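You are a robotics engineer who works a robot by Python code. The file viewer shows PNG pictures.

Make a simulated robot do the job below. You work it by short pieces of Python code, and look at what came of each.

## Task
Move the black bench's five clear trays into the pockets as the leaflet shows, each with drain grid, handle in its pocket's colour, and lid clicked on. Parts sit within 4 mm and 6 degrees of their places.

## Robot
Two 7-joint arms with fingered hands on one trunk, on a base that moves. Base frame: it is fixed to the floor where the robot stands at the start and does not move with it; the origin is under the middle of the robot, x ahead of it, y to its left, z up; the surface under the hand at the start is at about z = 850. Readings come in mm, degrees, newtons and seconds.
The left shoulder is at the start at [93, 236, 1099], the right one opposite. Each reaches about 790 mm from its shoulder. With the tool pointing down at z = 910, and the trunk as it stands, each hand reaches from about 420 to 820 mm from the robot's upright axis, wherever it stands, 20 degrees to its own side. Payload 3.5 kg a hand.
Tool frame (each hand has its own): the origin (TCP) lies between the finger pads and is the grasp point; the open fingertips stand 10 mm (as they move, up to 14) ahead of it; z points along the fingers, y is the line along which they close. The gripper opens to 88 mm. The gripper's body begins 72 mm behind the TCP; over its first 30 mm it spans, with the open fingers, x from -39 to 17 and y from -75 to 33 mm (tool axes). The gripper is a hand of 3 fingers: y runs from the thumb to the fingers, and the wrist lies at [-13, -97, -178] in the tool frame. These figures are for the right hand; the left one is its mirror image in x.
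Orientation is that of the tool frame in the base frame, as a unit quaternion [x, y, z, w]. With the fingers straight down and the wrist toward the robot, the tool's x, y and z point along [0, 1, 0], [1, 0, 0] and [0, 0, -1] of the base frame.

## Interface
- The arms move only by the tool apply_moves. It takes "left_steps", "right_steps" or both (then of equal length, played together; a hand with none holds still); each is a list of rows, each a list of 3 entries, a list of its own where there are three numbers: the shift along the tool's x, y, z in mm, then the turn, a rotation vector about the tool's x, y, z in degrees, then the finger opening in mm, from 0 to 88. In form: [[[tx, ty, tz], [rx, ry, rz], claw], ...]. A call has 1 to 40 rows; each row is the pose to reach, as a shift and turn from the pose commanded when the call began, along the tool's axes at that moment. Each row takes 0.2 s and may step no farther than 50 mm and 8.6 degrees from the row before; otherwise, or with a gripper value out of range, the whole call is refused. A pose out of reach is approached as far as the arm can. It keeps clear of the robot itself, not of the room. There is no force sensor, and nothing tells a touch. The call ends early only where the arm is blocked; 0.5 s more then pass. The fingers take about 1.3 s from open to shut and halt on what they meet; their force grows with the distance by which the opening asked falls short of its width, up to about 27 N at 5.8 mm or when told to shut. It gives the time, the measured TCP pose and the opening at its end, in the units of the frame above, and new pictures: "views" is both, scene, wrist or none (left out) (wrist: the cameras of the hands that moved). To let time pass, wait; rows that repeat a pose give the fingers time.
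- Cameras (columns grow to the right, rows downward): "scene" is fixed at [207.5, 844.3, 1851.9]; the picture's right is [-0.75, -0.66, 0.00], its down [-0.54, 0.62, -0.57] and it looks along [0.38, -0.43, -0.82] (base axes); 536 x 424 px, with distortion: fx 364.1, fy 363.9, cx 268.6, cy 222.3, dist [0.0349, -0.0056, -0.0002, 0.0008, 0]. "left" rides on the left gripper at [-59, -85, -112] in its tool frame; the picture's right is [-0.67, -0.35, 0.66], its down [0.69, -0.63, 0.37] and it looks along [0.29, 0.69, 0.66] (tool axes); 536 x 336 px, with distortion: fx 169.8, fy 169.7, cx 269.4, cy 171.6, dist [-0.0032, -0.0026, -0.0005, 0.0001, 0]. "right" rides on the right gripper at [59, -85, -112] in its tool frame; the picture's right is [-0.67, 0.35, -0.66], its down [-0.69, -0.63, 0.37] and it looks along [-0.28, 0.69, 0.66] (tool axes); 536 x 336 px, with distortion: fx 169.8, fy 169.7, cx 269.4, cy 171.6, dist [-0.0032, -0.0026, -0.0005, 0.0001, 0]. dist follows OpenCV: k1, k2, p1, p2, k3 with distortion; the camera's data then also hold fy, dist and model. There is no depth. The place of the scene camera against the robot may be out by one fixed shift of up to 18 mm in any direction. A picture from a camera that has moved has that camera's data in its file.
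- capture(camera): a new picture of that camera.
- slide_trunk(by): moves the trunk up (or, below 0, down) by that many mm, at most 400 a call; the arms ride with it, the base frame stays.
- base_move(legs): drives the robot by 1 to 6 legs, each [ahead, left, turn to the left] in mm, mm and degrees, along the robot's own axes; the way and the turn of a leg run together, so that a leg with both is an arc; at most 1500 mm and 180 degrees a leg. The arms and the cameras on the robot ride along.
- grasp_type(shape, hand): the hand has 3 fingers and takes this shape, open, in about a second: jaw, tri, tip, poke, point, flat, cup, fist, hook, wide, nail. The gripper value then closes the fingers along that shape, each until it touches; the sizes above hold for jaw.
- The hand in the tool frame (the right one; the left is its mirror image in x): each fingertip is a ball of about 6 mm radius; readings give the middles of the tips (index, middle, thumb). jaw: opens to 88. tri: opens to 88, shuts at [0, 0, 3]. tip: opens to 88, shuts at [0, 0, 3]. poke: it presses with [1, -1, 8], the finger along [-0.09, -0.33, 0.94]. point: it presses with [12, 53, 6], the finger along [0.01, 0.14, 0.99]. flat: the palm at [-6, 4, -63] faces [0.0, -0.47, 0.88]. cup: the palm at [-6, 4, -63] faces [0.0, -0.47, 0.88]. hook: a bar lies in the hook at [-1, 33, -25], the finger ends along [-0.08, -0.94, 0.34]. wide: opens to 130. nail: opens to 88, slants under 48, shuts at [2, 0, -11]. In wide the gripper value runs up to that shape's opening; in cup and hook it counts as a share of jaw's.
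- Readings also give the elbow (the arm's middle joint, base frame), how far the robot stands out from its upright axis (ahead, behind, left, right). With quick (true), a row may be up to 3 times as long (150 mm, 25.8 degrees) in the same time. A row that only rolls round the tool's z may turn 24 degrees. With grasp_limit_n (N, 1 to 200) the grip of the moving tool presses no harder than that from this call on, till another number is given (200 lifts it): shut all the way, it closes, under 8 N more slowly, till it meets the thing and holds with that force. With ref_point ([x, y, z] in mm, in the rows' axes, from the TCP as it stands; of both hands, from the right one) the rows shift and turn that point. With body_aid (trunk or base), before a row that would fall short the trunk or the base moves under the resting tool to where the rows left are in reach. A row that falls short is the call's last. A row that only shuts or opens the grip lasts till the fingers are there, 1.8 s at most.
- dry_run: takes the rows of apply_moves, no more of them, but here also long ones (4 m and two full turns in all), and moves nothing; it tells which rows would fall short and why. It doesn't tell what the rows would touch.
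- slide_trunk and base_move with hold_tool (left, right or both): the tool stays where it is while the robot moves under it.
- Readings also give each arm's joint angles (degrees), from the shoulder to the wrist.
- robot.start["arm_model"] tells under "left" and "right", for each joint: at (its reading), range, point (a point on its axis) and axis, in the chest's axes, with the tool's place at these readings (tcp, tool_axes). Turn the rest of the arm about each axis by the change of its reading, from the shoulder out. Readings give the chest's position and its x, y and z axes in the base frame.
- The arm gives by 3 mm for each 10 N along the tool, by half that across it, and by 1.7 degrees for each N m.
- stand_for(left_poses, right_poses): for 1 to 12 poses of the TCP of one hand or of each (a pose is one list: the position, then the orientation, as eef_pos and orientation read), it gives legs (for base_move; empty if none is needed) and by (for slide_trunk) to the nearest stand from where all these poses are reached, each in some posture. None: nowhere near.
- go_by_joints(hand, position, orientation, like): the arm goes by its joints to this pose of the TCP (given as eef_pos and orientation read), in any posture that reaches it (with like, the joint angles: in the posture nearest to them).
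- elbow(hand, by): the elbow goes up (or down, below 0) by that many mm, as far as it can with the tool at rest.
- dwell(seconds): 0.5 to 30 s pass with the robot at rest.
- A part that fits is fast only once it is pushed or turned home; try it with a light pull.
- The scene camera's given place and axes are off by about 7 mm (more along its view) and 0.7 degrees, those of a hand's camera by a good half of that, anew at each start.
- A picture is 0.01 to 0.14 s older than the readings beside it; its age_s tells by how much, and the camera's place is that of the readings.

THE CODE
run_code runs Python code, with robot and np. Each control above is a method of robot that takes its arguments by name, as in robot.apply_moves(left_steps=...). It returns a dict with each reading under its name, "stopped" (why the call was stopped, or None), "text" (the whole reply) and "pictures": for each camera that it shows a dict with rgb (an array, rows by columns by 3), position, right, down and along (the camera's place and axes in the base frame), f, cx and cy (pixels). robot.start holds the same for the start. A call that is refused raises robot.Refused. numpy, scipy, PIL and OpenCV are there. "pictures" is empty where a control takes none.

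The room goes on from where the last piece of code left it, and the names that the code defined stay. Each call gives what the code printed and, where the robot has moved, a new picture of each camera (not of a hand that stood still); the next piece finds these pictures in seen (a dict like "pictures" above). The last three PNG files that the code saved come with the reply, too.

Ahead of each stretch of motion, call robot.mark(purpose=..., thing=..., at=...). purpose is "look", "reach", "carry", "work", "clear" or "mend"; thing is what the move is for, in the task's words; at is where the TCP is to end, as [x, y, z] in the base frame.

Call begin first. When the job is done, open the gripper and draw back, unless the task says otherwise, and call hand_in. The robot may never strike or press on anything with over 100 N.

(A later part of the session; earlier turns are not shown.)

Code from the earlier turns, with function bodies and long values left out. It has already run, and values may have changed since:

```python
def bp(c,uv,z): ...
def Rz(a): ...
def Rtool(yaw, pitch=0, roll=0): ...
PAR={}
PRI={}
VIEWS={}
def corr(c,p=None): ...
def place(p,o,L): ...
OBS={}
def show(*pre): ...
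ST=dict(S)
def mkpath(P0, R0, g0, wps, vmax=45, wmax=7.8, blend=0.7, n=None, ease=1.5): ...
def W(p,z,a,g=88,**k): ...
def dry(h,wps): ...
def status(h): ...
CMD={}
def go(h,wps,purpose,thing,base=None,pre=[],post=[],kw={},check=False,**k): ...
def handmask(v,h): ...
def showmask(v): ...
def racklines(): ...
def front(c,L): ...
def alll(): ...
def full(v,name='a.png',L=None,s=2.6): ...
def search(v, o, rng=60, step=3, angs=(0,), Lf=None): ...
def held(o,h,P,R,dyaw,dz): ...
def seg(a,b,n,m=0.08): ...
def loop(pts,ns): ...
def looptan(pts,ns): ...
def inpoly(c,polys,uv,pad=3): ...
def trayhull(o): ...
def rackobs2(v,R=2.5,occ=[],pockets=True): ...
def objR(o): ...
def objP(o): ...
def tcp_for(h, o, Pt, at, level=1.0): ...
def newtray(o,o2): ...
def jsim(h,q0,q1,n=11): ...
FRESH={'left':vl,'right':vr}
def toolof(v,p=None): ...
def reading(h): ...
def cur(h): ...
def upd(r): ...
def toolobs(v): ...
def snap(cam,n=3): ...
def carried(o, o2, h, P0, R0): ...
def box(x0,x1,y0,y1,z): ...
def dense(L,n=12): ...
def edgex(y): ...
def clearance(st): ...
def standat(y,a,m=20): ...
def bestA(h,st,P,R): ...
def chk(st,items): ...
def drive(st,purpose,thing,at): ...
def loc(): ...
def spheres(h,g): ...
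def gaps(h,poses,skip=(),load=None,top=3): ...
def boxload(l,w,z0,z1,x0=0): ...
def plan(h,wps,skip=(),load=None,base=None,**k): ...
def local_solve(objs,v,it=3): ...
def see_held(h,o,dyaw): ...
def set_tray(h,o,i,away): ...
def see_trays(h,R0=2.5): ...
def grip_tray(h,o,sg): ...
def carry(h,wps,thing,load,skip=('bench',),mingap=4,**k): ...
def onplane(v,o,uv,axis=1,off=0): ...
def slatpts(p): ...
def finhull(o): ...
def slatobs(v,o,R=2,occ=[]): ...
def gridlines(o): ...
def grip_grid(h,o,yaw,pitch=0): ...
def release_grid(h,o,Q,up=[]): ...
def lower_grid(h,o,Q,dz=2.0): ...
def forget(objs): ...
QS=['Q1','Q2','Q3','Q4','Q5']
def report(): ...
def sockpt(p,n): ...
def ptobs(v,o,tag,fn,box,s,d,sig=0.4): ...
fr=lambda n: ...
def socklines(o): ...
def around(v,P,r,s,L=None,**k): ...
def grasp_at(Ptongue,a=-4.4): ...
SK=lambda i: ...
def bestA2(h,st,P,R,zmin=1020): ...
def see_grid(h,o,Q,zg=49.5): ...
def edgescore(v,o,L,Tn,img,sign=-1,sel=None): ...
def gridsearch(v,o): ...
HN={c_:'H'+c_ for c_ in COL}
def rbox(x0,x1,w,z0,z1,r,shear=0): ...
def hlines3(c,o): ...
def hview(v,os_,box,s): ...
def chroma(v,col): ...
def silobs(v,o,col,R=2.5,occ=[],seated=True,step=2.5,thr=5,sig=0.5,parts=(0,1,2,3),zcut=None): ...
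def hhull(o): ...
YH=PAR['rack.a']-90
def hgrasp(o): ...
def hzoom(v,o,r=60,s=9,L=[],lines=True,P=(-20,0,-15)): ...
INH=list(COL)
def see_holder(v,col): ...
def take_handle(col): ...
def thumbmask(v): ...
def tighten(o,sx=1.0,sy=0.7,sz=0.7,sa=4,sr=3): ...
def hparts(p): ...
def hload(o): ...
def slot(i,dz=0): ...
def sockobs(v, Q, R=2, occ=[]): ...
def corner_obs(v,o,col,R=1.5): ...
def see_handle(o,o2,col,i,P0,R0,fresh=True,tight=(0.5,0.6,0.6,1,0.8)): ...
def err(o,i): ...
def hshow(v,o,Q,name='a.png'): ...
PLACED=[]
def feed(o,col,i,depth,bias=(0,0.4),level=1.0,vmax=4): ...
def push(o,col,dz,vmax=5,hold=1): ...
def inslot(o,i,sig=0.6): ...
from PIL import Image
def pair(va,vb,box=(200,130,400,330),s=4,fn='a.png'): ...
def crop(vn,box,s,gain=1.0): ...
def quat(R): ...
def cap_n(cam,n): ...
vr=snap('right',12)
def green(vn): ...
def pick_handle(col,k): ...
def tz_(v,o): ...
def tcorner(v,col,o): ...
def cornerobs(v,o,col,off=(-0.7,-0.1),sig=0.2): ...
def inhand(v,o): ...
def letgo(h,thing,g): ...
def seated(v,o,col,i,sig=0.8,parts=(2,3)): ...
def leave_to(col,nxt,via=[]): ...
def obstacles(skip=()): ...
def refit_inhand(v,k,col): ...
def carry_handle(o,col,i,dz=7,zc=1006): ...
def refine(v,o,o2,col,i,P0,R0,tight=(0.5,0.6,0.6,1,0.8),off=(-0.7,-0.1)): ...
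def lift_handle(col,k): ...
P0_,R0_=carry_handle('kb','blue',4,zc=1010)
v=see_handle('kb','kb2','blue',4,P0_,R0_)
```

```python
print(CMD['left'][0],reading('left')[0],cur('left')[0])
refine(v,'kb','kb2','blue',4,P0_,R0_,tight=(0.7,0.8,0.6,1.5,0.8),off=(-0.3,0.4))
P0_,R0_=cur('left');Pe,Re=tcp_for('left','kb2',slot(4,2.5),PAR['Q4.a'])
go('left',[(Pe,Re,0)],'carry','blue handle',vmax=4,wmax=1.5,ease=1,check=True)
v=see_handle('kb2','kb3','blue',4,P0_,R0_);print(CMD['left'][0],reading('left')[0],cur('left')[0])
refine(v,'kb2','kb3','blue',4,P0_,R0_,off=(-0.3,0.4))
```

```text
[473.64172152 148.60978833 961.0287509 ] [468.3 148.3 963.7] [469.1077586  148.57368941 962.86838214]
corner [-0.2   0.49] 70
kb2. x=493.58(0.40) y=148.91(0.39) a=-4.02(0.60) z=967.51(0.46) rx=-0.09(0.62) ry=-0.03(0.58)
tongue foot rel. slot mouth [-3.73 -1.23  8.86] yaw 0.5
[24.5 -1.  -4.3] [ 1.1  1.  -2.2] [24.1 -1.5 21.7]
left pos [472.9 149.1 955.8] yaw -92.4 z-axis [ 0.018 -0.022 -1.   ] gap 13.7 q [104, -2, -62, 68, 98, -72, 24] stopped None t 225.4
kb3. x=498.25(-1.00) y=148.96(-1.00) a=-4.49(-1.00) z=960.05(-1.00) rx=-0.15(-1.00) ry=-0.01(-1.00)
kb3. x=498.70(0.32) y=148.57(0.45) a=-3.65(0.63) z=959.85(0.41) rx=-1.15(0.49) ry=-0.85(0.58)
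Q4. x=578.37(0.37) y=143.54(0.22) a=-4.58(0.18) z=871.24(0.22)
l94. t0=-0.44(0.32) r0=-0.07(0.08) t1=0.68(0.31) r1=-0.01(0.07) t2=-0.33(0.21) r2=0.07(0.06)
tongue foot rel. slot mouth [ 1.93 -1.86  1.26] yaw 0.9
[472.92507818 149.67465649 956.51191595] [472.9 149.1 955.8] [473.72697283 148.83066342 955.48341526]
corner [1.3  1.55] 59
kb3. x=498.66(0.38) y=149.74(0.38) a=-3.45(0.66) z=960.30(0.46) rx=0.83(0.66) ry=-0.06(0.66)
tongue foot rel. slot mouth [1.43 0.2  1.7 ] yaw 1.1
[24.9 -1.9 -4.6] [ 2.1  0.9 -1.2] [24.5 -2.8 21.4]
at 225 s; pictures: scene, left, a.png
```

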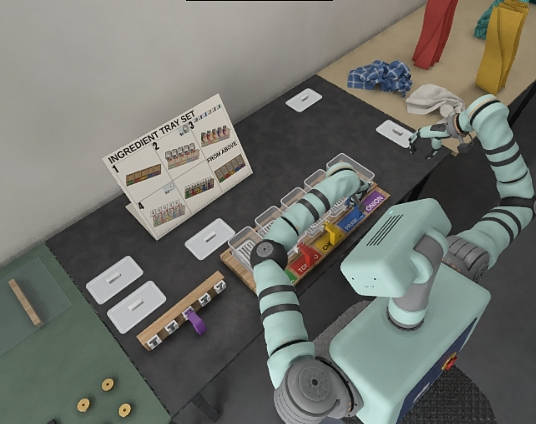

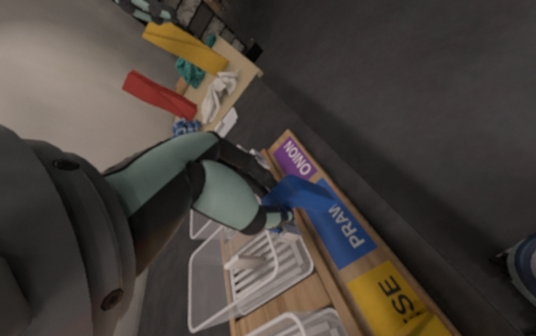

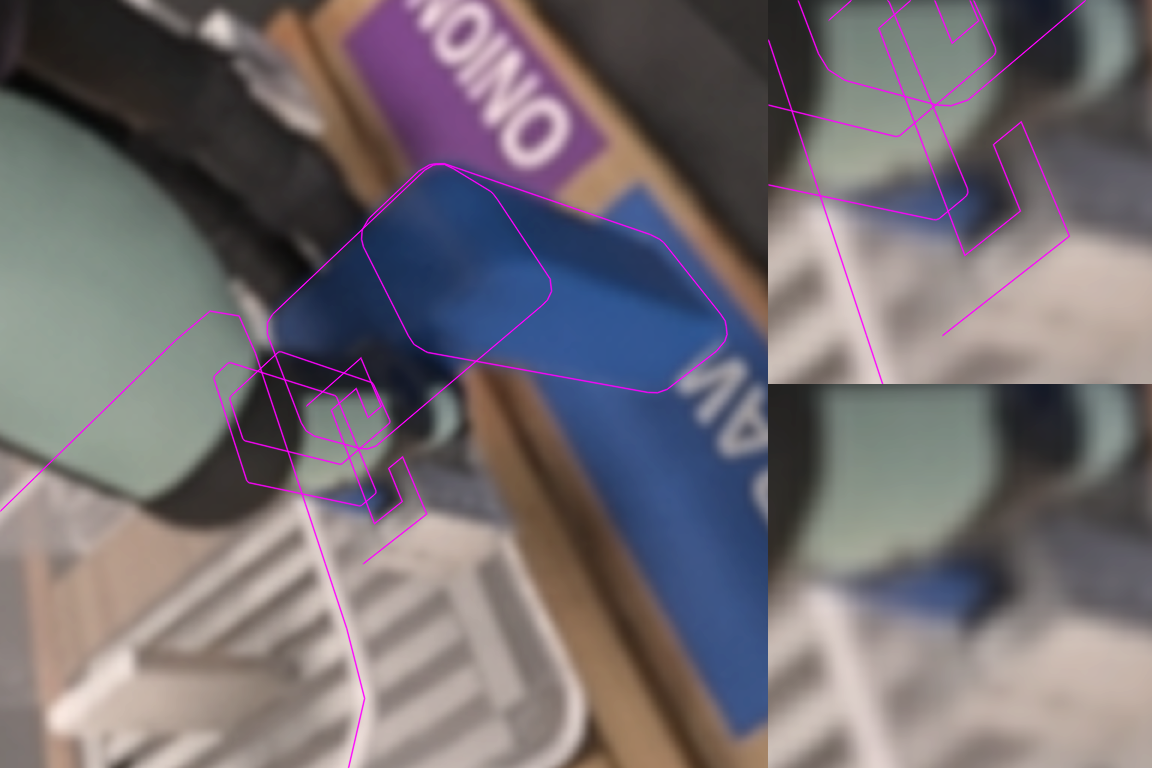

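```python
c=corr(v);L=hlines3(c,'kb3')+socklines('Q4')
Image.fromarray(np.hstack([around(v,place(PAR,'kb3',(2,10,-26)),14,28,L,tick=0,gain=1.3),around(v,place(PAR,'kb3',(2,10,-26)),14,28,None,tick=0,gain=1.3)])).save('a.png')
pair('l93',v,(240,160,350,250),7,'b.png');print(VIEWS['l93']['tips'].tolist(),VIEWS[v]['tips'].tolist())
```

```text
[[-5.8, 12.1, 2.4], [10.3, 12.7, 3.2], [-0.9, -15.6, 1.4]] [[-4.6, 11.7, 3.3], [9.3, 13.2, 3.0], [-0.9, -15.6, 1.4]]
at 225 s; pictures: a.png, b.png
```

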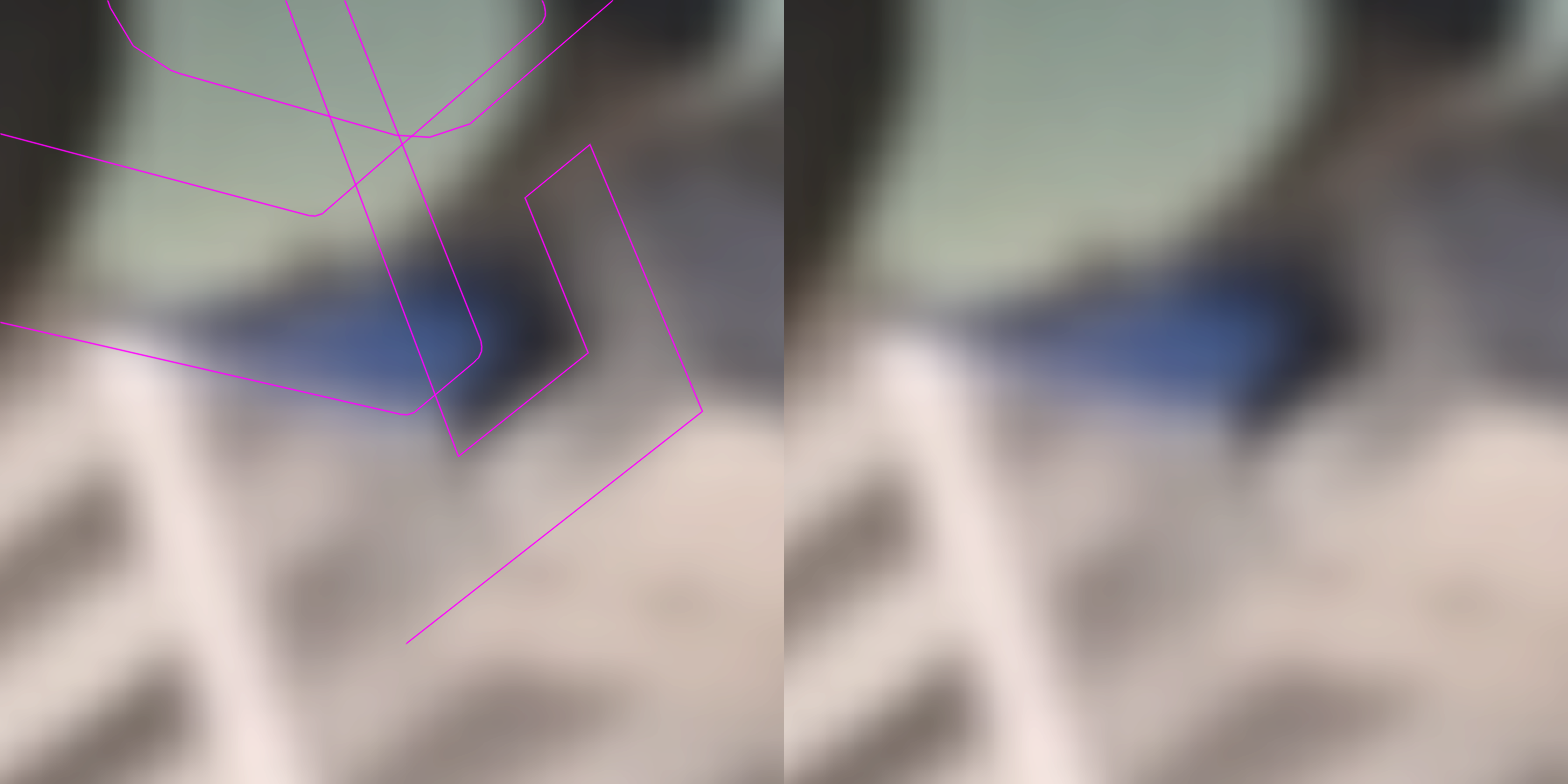

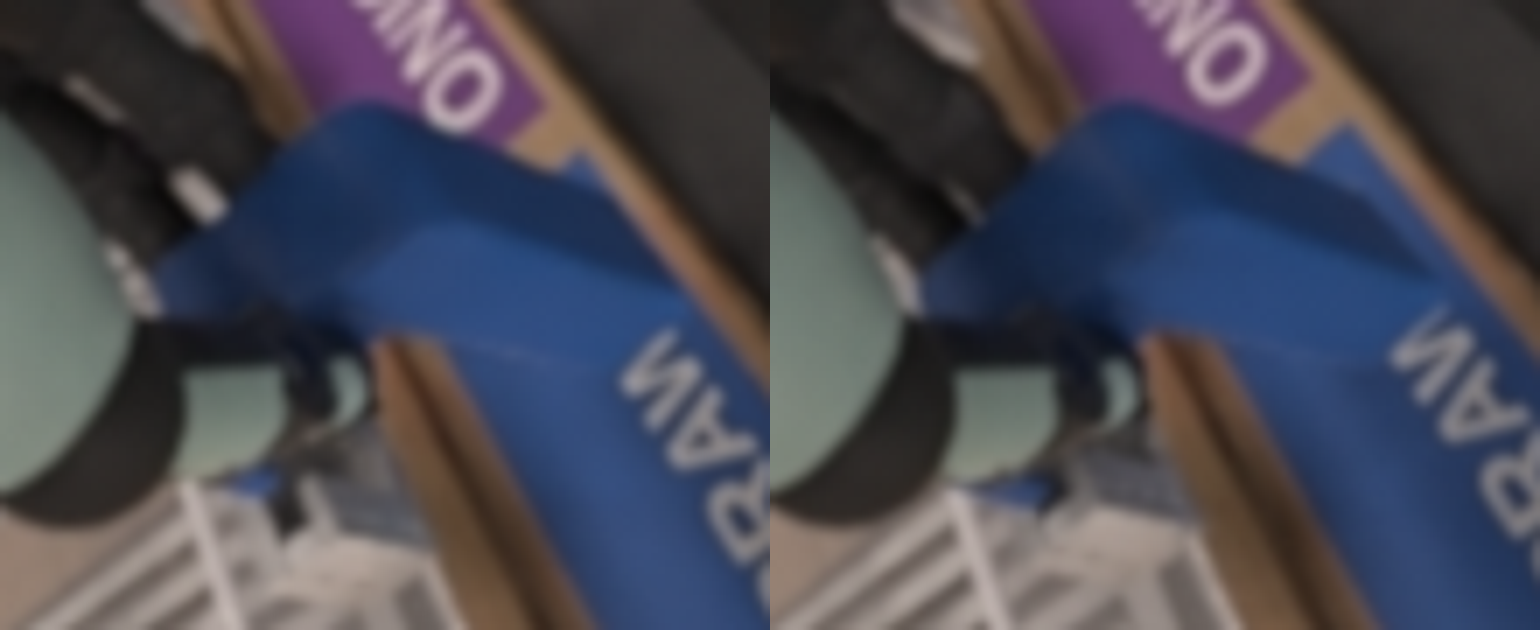

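```python
P0_,R0_=cur('left');Pe,Re=tcp_for('left','kb3',slot(4,-5),PAR['Q4.a'],level=0.5)
go('left',[(Pe+[0,0,6.5],Re,0),(Pe,Re,0)],'work','blue handle',vmax=2.5,wmax=1.0,blend=0.3,ease=1);print(Pe.round(1),ST['left_fingertips'])
v=see_handle('kb3','kb4','blue',4,P0_,R0_,tight=(0.6,0.6,1,1,0.8))
```

```text
left pos [473.3 149.4 949.4] yaw -93.9 z-axis [ 0.019 -0.027 -0.999] gap 14.2 q [103, -1, -62, 68, 97, -71, 23] stopped None t 226.6
[472.3 149.5 948.7] [[-4.6, 11.7, 3.3], [8.7, 12.6, 4.7], [0.6, -16.0, 1.8]]
kb4. x=497.35(-1.00) y=150.42(-1.00) a=-4.79(-1.00) z=953.83(-1.00) rx=0.63(-1.00) ry=-0.39(-1.00)
kb4. x=497.98(0.34) y=150.74(0.49) a=-5.35(0.59) z=954.31(0.51) rx=-0.37(0.50) ry=1.62(0.44)
Q4. x=578.82(0.41) y=143.31(0.25) a=-4.65(0.22) z=871.15(0.22)
l95. t0=-0.77(0.32) r0=0.03(0.09) t1=0.85(0.31) r1=0.10(0.07) t2=-1.48(0.21) r2=-0.01(0.06)
tongue foot rel. slot mouth [-0.55  0.68 -4.2 ] yaw -0.7
at 227 s; pictures: scene, left, a.png
```

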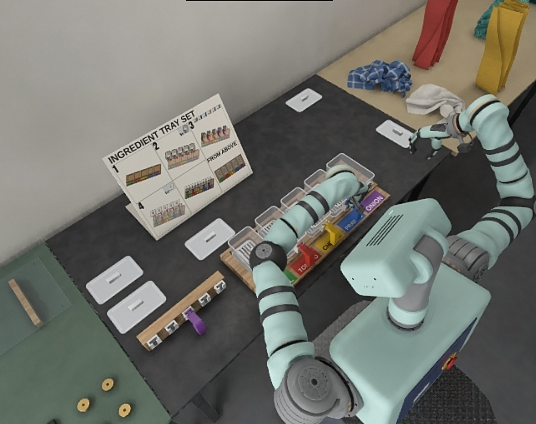

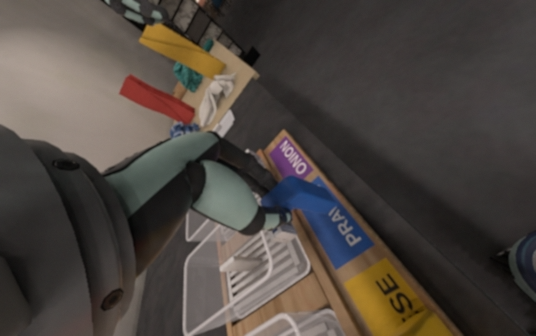

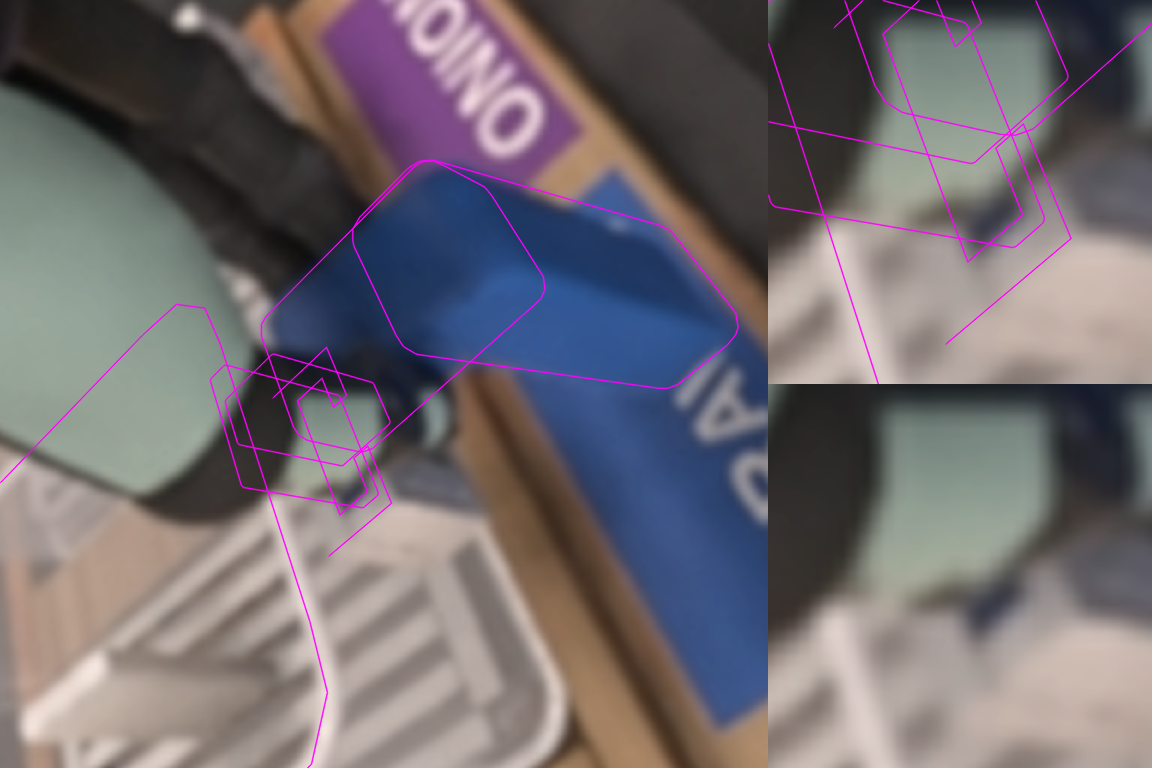

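```python
P0_,R0_=push('kb4','blue',18.0,vmax=6,hold=1)
v1=snap('left',4);print(toolof(v1)[0].round(1));pair(v,v1)
```

```text
left pos [473.3 150.8 931.3] yaw -93.8 z-axis [ 0.019 -0.027 -0.999] gap 13.1 q [103, -1, -66, 69, 97, -67, 22] stopped None t 228.1
aim [472.3 149.5 930.7] [[-7.0, 11.4, 2.5], [8.7, 12.6, 4.7], [-0.3, -15.6, 1.8]]
[471.9 150.2 931.1]
at 228 s; pictures: scene, left, a.png
```

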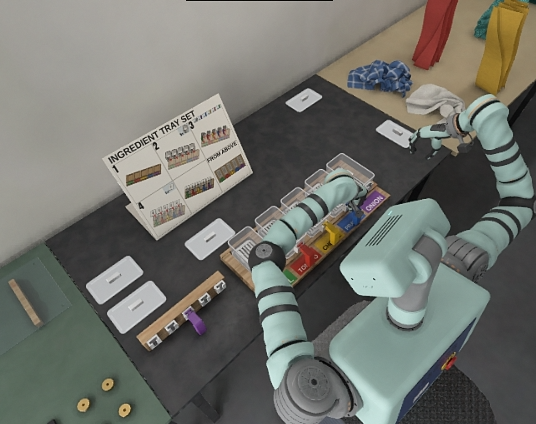

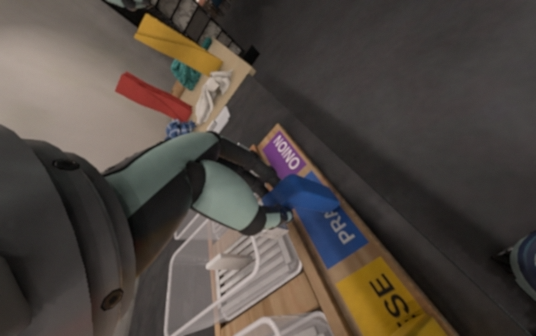

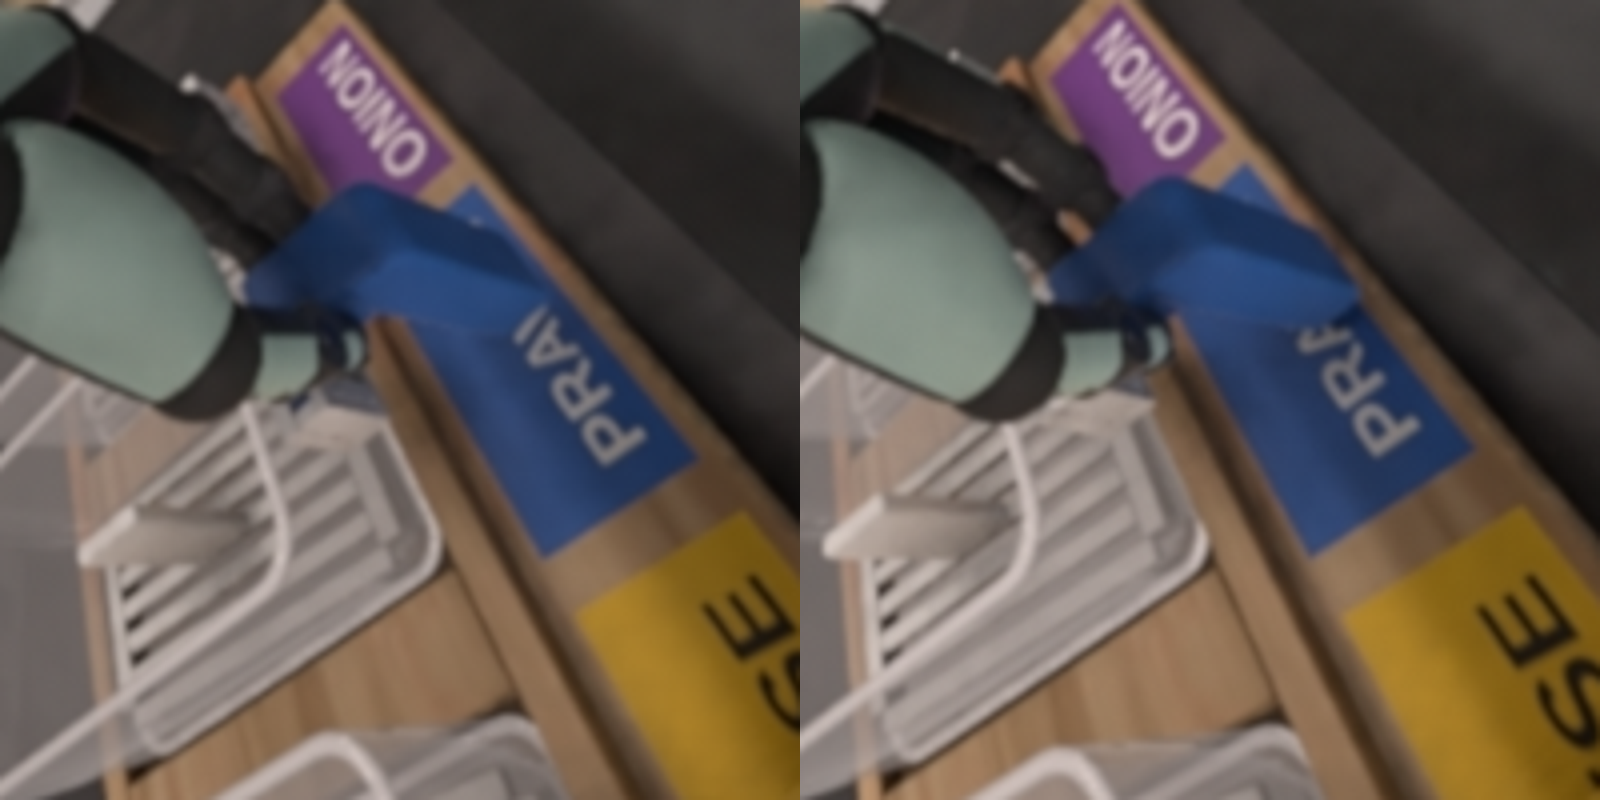

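```python
letgo('left','blue handle',40)
v2=snap('left',5);thumbmask(v2);seated(v2,'J4','blue',4)
assert abs(PAR['J4.z']-937)<2.2 and len(OBS[(v2,'J4','sil')](PAR))>20
PLACED.append('J4')
wps=leave_to('blue','purple',via=[W((510,470),997,YH,40)])
g=gaps('left',mkpath(*CMD['left'],40,wps,vmax=40));assert g[0][1][0]>3
go('left',wps,'reach','purple handle',base=CMD['left'],vmax=40,check=True)
v=snap('left',4);see_holder(v,'purple');hshow(v,'Hpurple','Q3','b.png');print(ST['left_elbow'])
```

```text
left pos [473.  150.4 931. ] yaw -93.9 z-axis [ 0.019 -0.027 -0.999] gap 40.0 q [103, -1, -66, 69, 97, -67, 22] stopped None t 229.6
[[-6.4, 25.5, 4.7], [9.4, 25.8, 3.5], [-0.7, -26.1, 2.7]]
J4. x=497.41(0.42) y=149.54(0.48) a=-2.64(1.01) z=935.48(0.71) rx=1.38(0.96) ry=-1.09(0.61)
tongue foot rel. slot mouth [  0.19   0.24 -23.03] yaw 2.0
18 rows every row is in reach [('J4', (np.float64(7.0), 0, 8)), ('Q4s', (np.float64(8.9), 0, 4)), ('holder', (np.float64(12.1), 17, 0))]
left pos [591.9 728.3 942.8] yaw -94.8 z-axis [ 0. -0. -1.] gap 40.0 q [52, 92, -35, 109, 150, -82, -37] stopped None t 233.7
Hpurple. x=613.79(0.14) y=723.75(0.08) a=-5.37(0.14) z=919.84(0.21) rx=-0.71(0.11) ry=-2.43(0.16)
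l98. t0=0.59(0.41) r0=0.06(0.07) t1=0.37(0.31) r1=-0.05(0.09) t2=0.46(0.40) r2=0.02(0.09)
42 0.35
[373.2, 985.5, 1121.4]
at 234 s; pictures: scene, left, a.png, b.png
```

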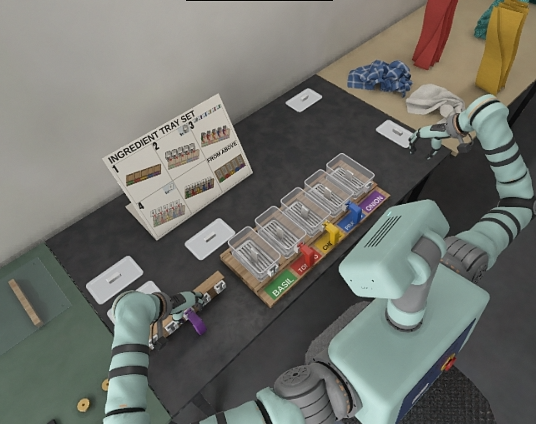

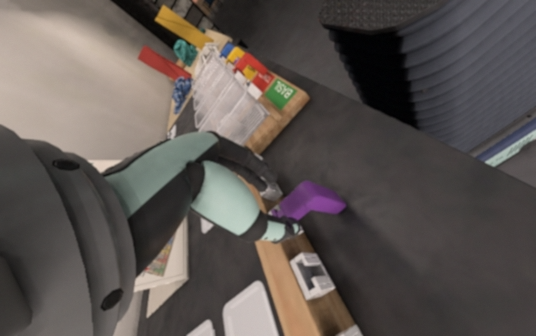

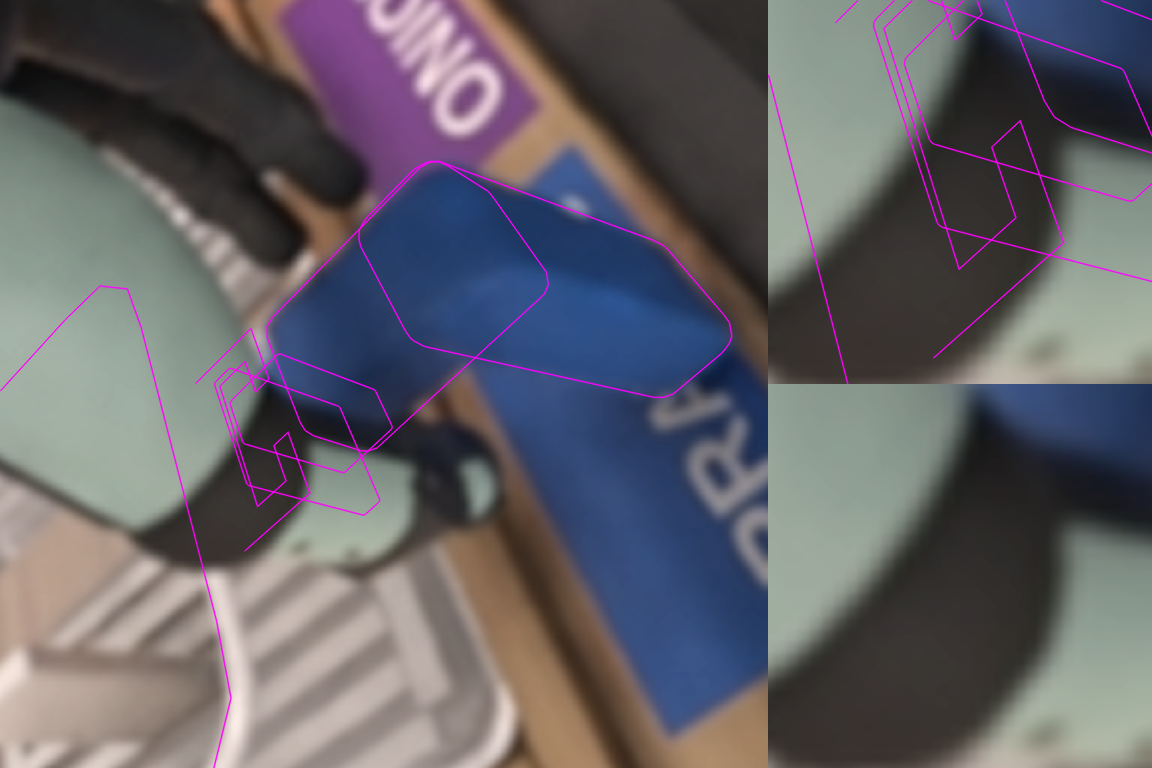

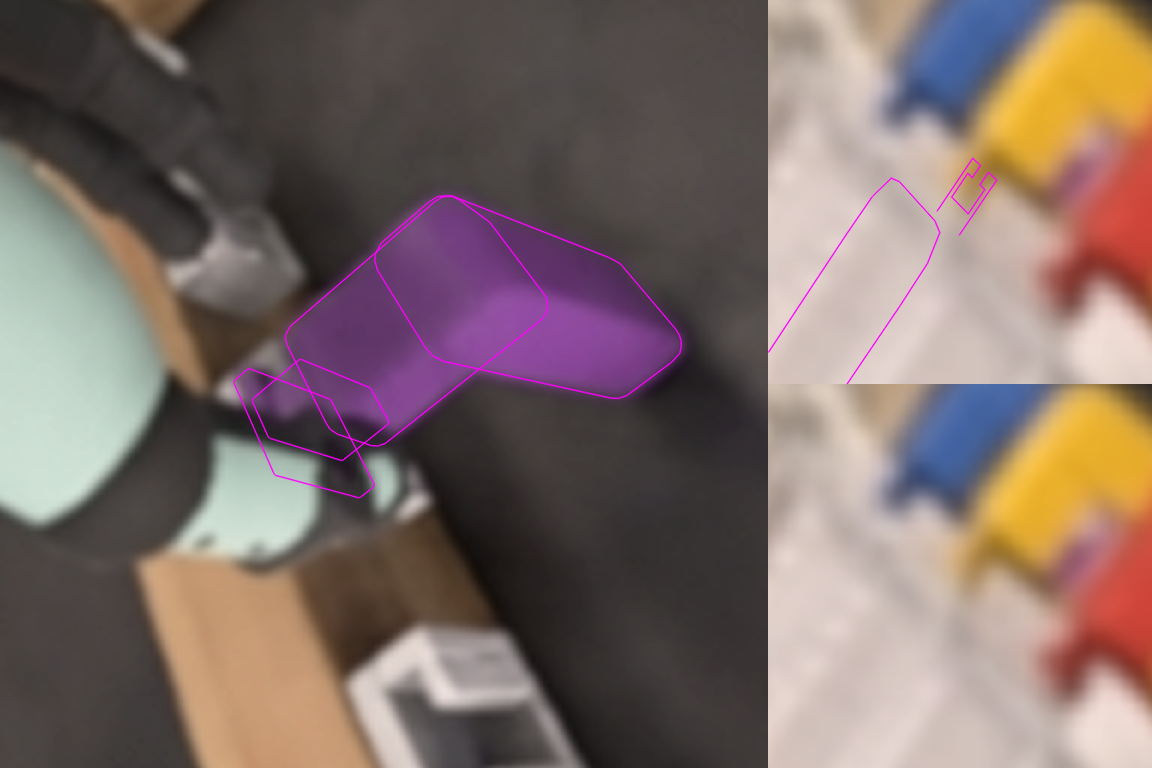

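```python
Pg=hgrasp('Hpurple');Rg=Rtool(YH)
go('left',[(Pg+[0,0,12],Rg,38),(Pg,Rg,36)],'reach','purple handle',post=[(Pg,Rg,0)],kw=dict(grasp_limit_n=27),vmax=18,check=True)
tips=np.array(ST['left_fingertips']);print(tips.tolist());assert 25.5<tips[0,1]-tips[2,1]<42
vg,v=lift_handle('purple','kp');refit_inhand(v,'kp','purple')
```

```text
left pos [590.7 724.  915.3] yaw -94.2 z-axis [ 0.002  0.002 -1.   ] gap 17.8 q [48, 90, -36, 110, 146, -78, -38] stopped None t 236.0
[[-4.9, 13.1, 3.0], [9.0, 13.9, 3.0], [-0.6, -16.8, 2.5]]
left pos [589.5 724.1 953.1] yaw -94.2 z-axis [ 0.002  0.002 -1.   ] gap 13.8 q [53, 92, -35, 110, 151, -83, -34] stopped None t 237.5
kp. x=614.25(-1.00) y=725.74(-1.00) a=-5.30(-1.00) z=958.05(-1.00) rx=-0.81(-1.00) ry=-2.48(-1.00)
kp. x=613.03(0.50) y=723.77(0.79) a=-6.71(0.74) z=958.24(0.69) rx=0.60(0.48) ry=-5.18(0.42)
l100. t0=0.21(0.52) r0=-0.03(0.08) t1=-0.20(0.53) r1=-0.04(0.10) t2=-0.27(0.54) r2=0.03(0.13)
[[-5.1, 12.1, 4.2], [9.0, 13.9, 3.0], [-1.2, -14.9, 1.7]]
corner [0.64 1.28] 58
kp. x=613.08(0.56) y=725.12(0.67) a=-4.67(0.43) z=958.92(0.66) rx=1.04(0.65) ry=-5.06(0.55)
[22.5 -1.8 -6.8] [ 0.9 -4.9 -0.5] [24.7 -2.3 19.1]
0.21 -0.01 [-0.72320834  0.04179061]
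at 237 s; pictures: scene, left, a.png, b.png
```

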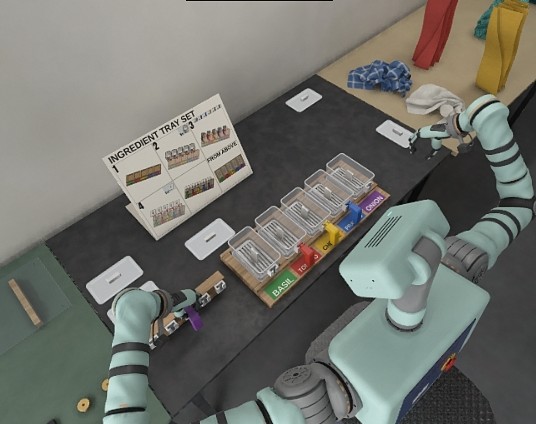

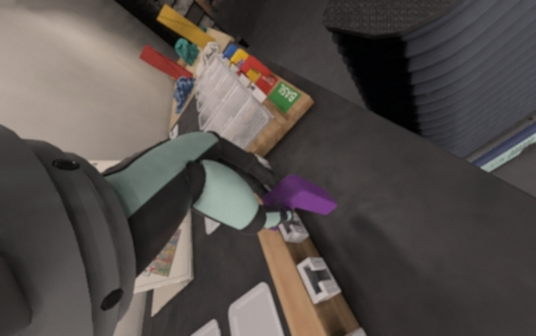

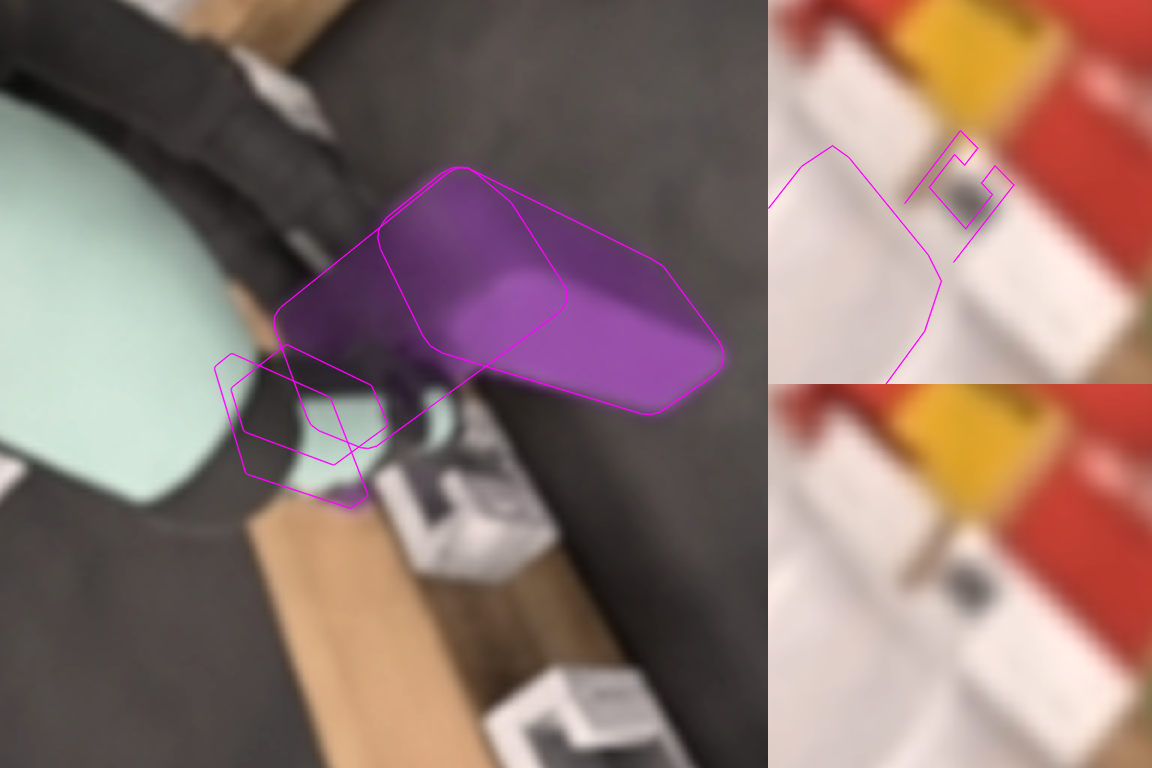

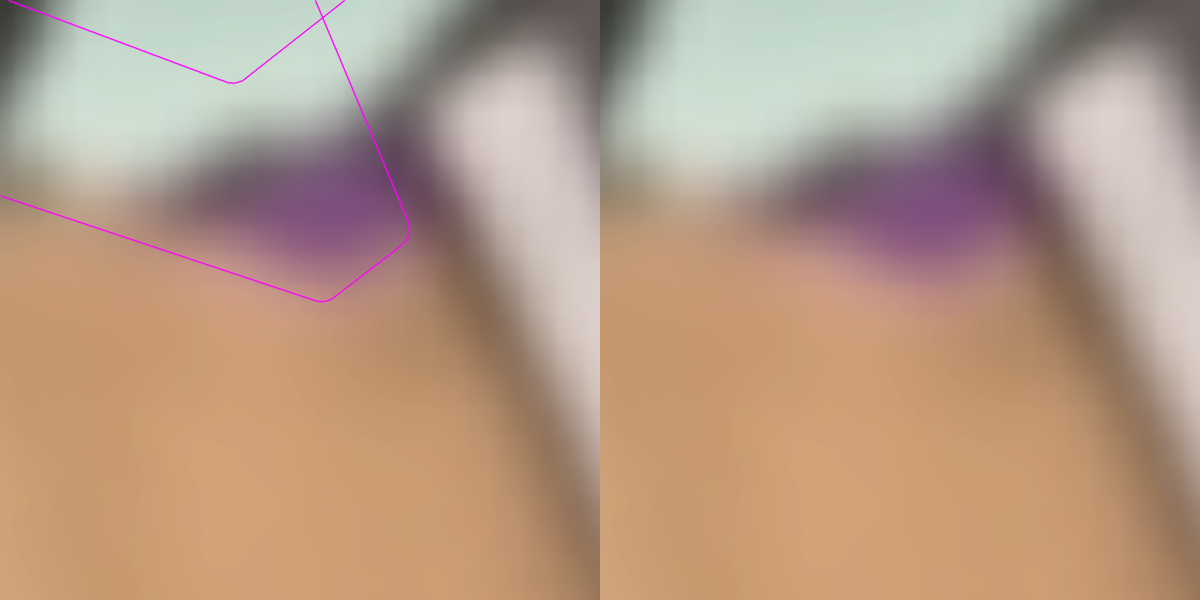

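```python
st0=np.array([119,492.8,-8.0])
def torobot(P,st=None):
    st=np.array(ST['robot x, y, heading']) if st is None else st
    return (np.asarray(P)-[st[0],st[1],0])@Rz(st[2])
c=corr('l74');im=crop('l74',(390,150,536,290),8,2.2);im.save('a.png')
for z in (0,60,120):
    print(z,torobot(bp(c,np.array([[404,188],[412,202],[432,220],[455,243],[470,251],[480,263],[500,256],[530,252]],float),z),st0)[:,:2].round().tolist())
print(torobot(bp(c,np.array([[435.5,229],[424,235]],float),45),st0).round())
crop('l95',(440,200,536,336),7,2.5).save('b.png')
crop(vr,(0,140,90,280),7,2.0).save('c.png')
```

```text
0 [[186.0, -187.0], [210.0, -111.0], [210.0, -5.0], [215.0, 104.0], [199.0, 147.0], [207.0, 191.0], [142.0, 196.0], [69.0, 220.0]]
60 [[193.0, -169.0], [216.0, -97.0], [216.0, 3.0], [221.0, 106.0], [206.0, 147.0], [213.0, 188.0], [152.0, 193.0], [83.0, 215.0]]
120 [[200.0, -151.0], [222.0, -83.0], [221.0, 11.0], [226.0, 108.0], [212.0, 146.0], [219.0, 185.0], [161.0, 190.0], [97.0, 211.0]]
[[231.  35.  45.]
 [281.  34.  45.]]
at 237 s; pictures: a.png, b.png, c.png
```

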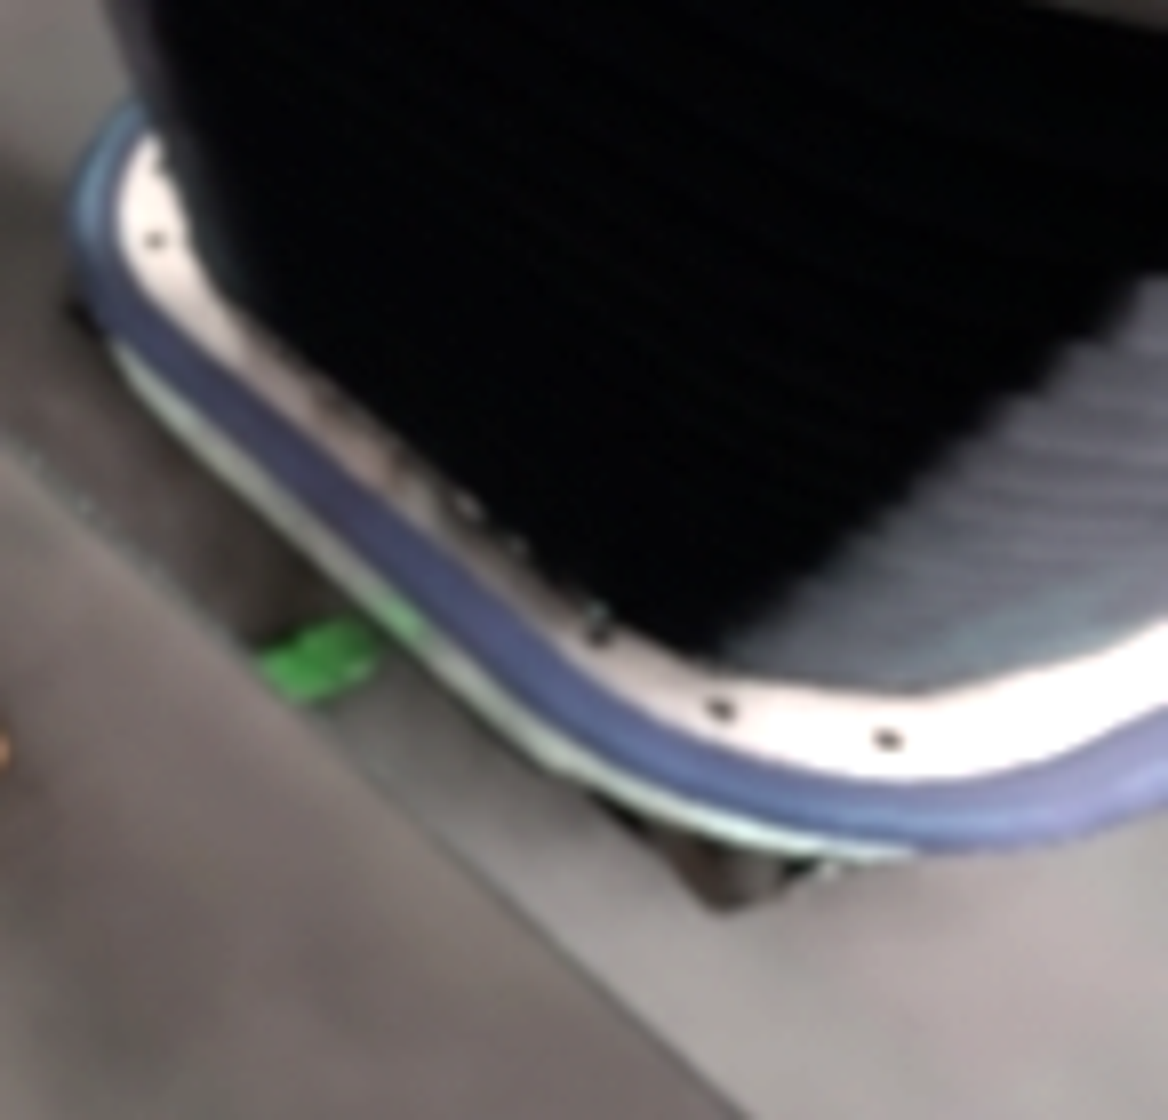

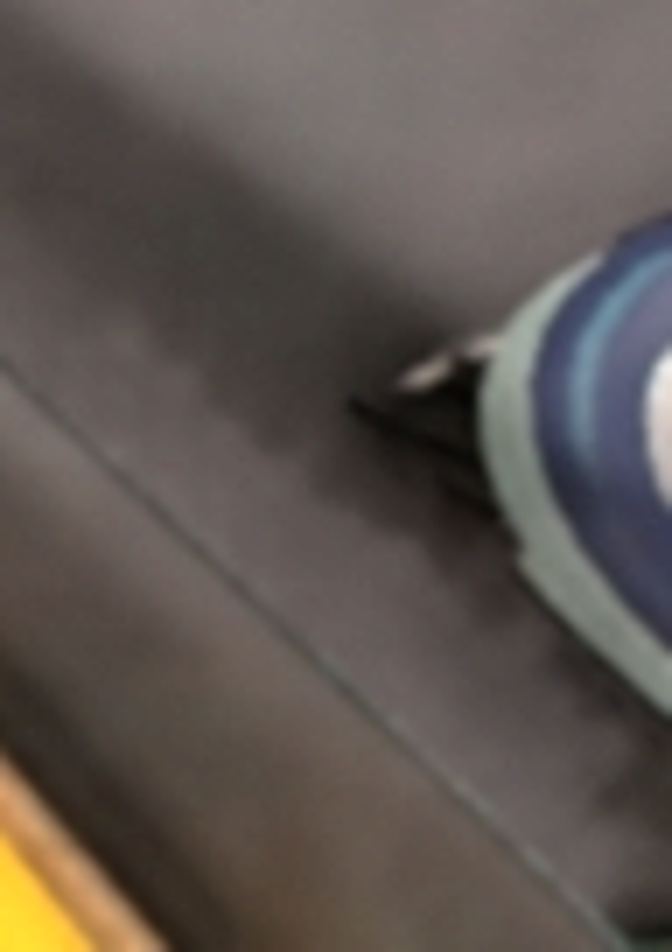

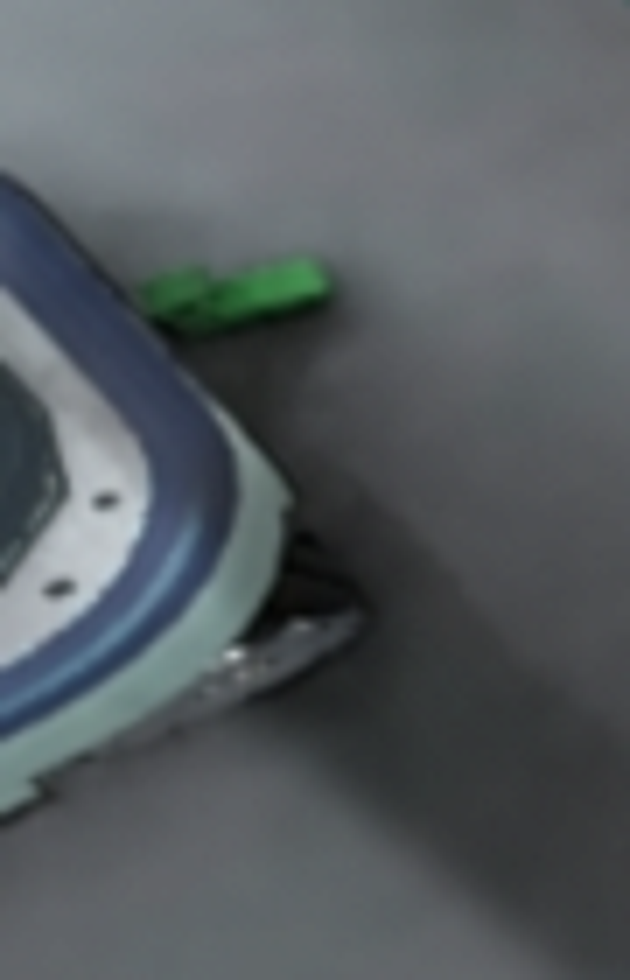

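```python
Pe,Re=tcp_for('left','kp',slot(5,7),PAR['Q5.a'])
stN=np.array([70.5,363,-8.])
def asif(st,P,R):
    s=np.array(ST['robot x, y, heading']);D=Rz(s[2]-st[2]);return D@(np.asarray(P)-[st[0],st[1],0])+[s[0],s[1],0],D@R
P0_,R0_=cur('left')
w1=[(P0_+[-8,-6,24],R0_,0),(np.array([560,640,1014.]),Re,0)]
ps=mkpath(P0_,R0_,0,w1+[(*asif(stN,Pe+[2,85,50],Re),0),(*asif(stN,Pe,Re),0),(*asif(stN,Pe+[0,0,-30],Re),0)])
t=dry('left',ps);print(t);assert 'every row' in t
go('left',w1,'carry','purple handle')
drive(stN,'carry','purple handle',[511,510,1014])
print(ST['left_elbow'],ST['left_fingertips'])
FRESH['left']=None
vl2=snap('left',6);vr2=snap('right',6)
crop(vr2,(0,0,536,336),2,1.5).save('a.png')
```

```text
every row is in reach
left pos [ 559.3  639.9 1014.3] yaw -94.4 z-axis [-0.086 -0.007 -0.996] gap 14.4 q [70, 84, -38, 115, 152, -89, -10] stopped None t 238.9
leg [ -30. -135.] -> [67.3, 360.1, -8.1] stopped None clear 141
left pos [ 510.6  507.  1016. ] yaw -94.4 z-axis [-0.086 -0.007 -0.996] gap 13.8 q [70, 84, -38, 115, 152, -89, -10] stopped None t 240.6
right pos [ 343.8 -156.4 1083.8] yaw 4.1 z-axis [-0.001 -0.001 -1.   ] gap 28.3 q [-5, 78, 64, 114, 140, -125, 48] stopped None t 240.6
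[370.4, 827.8, 1124.6] [[-4.4, 11.6, 4.3], [10.4, 14.5, 3.6], [1.1, -16.3, 3.0]]
at 241 s; pictures: scene, right, left, a.png
```

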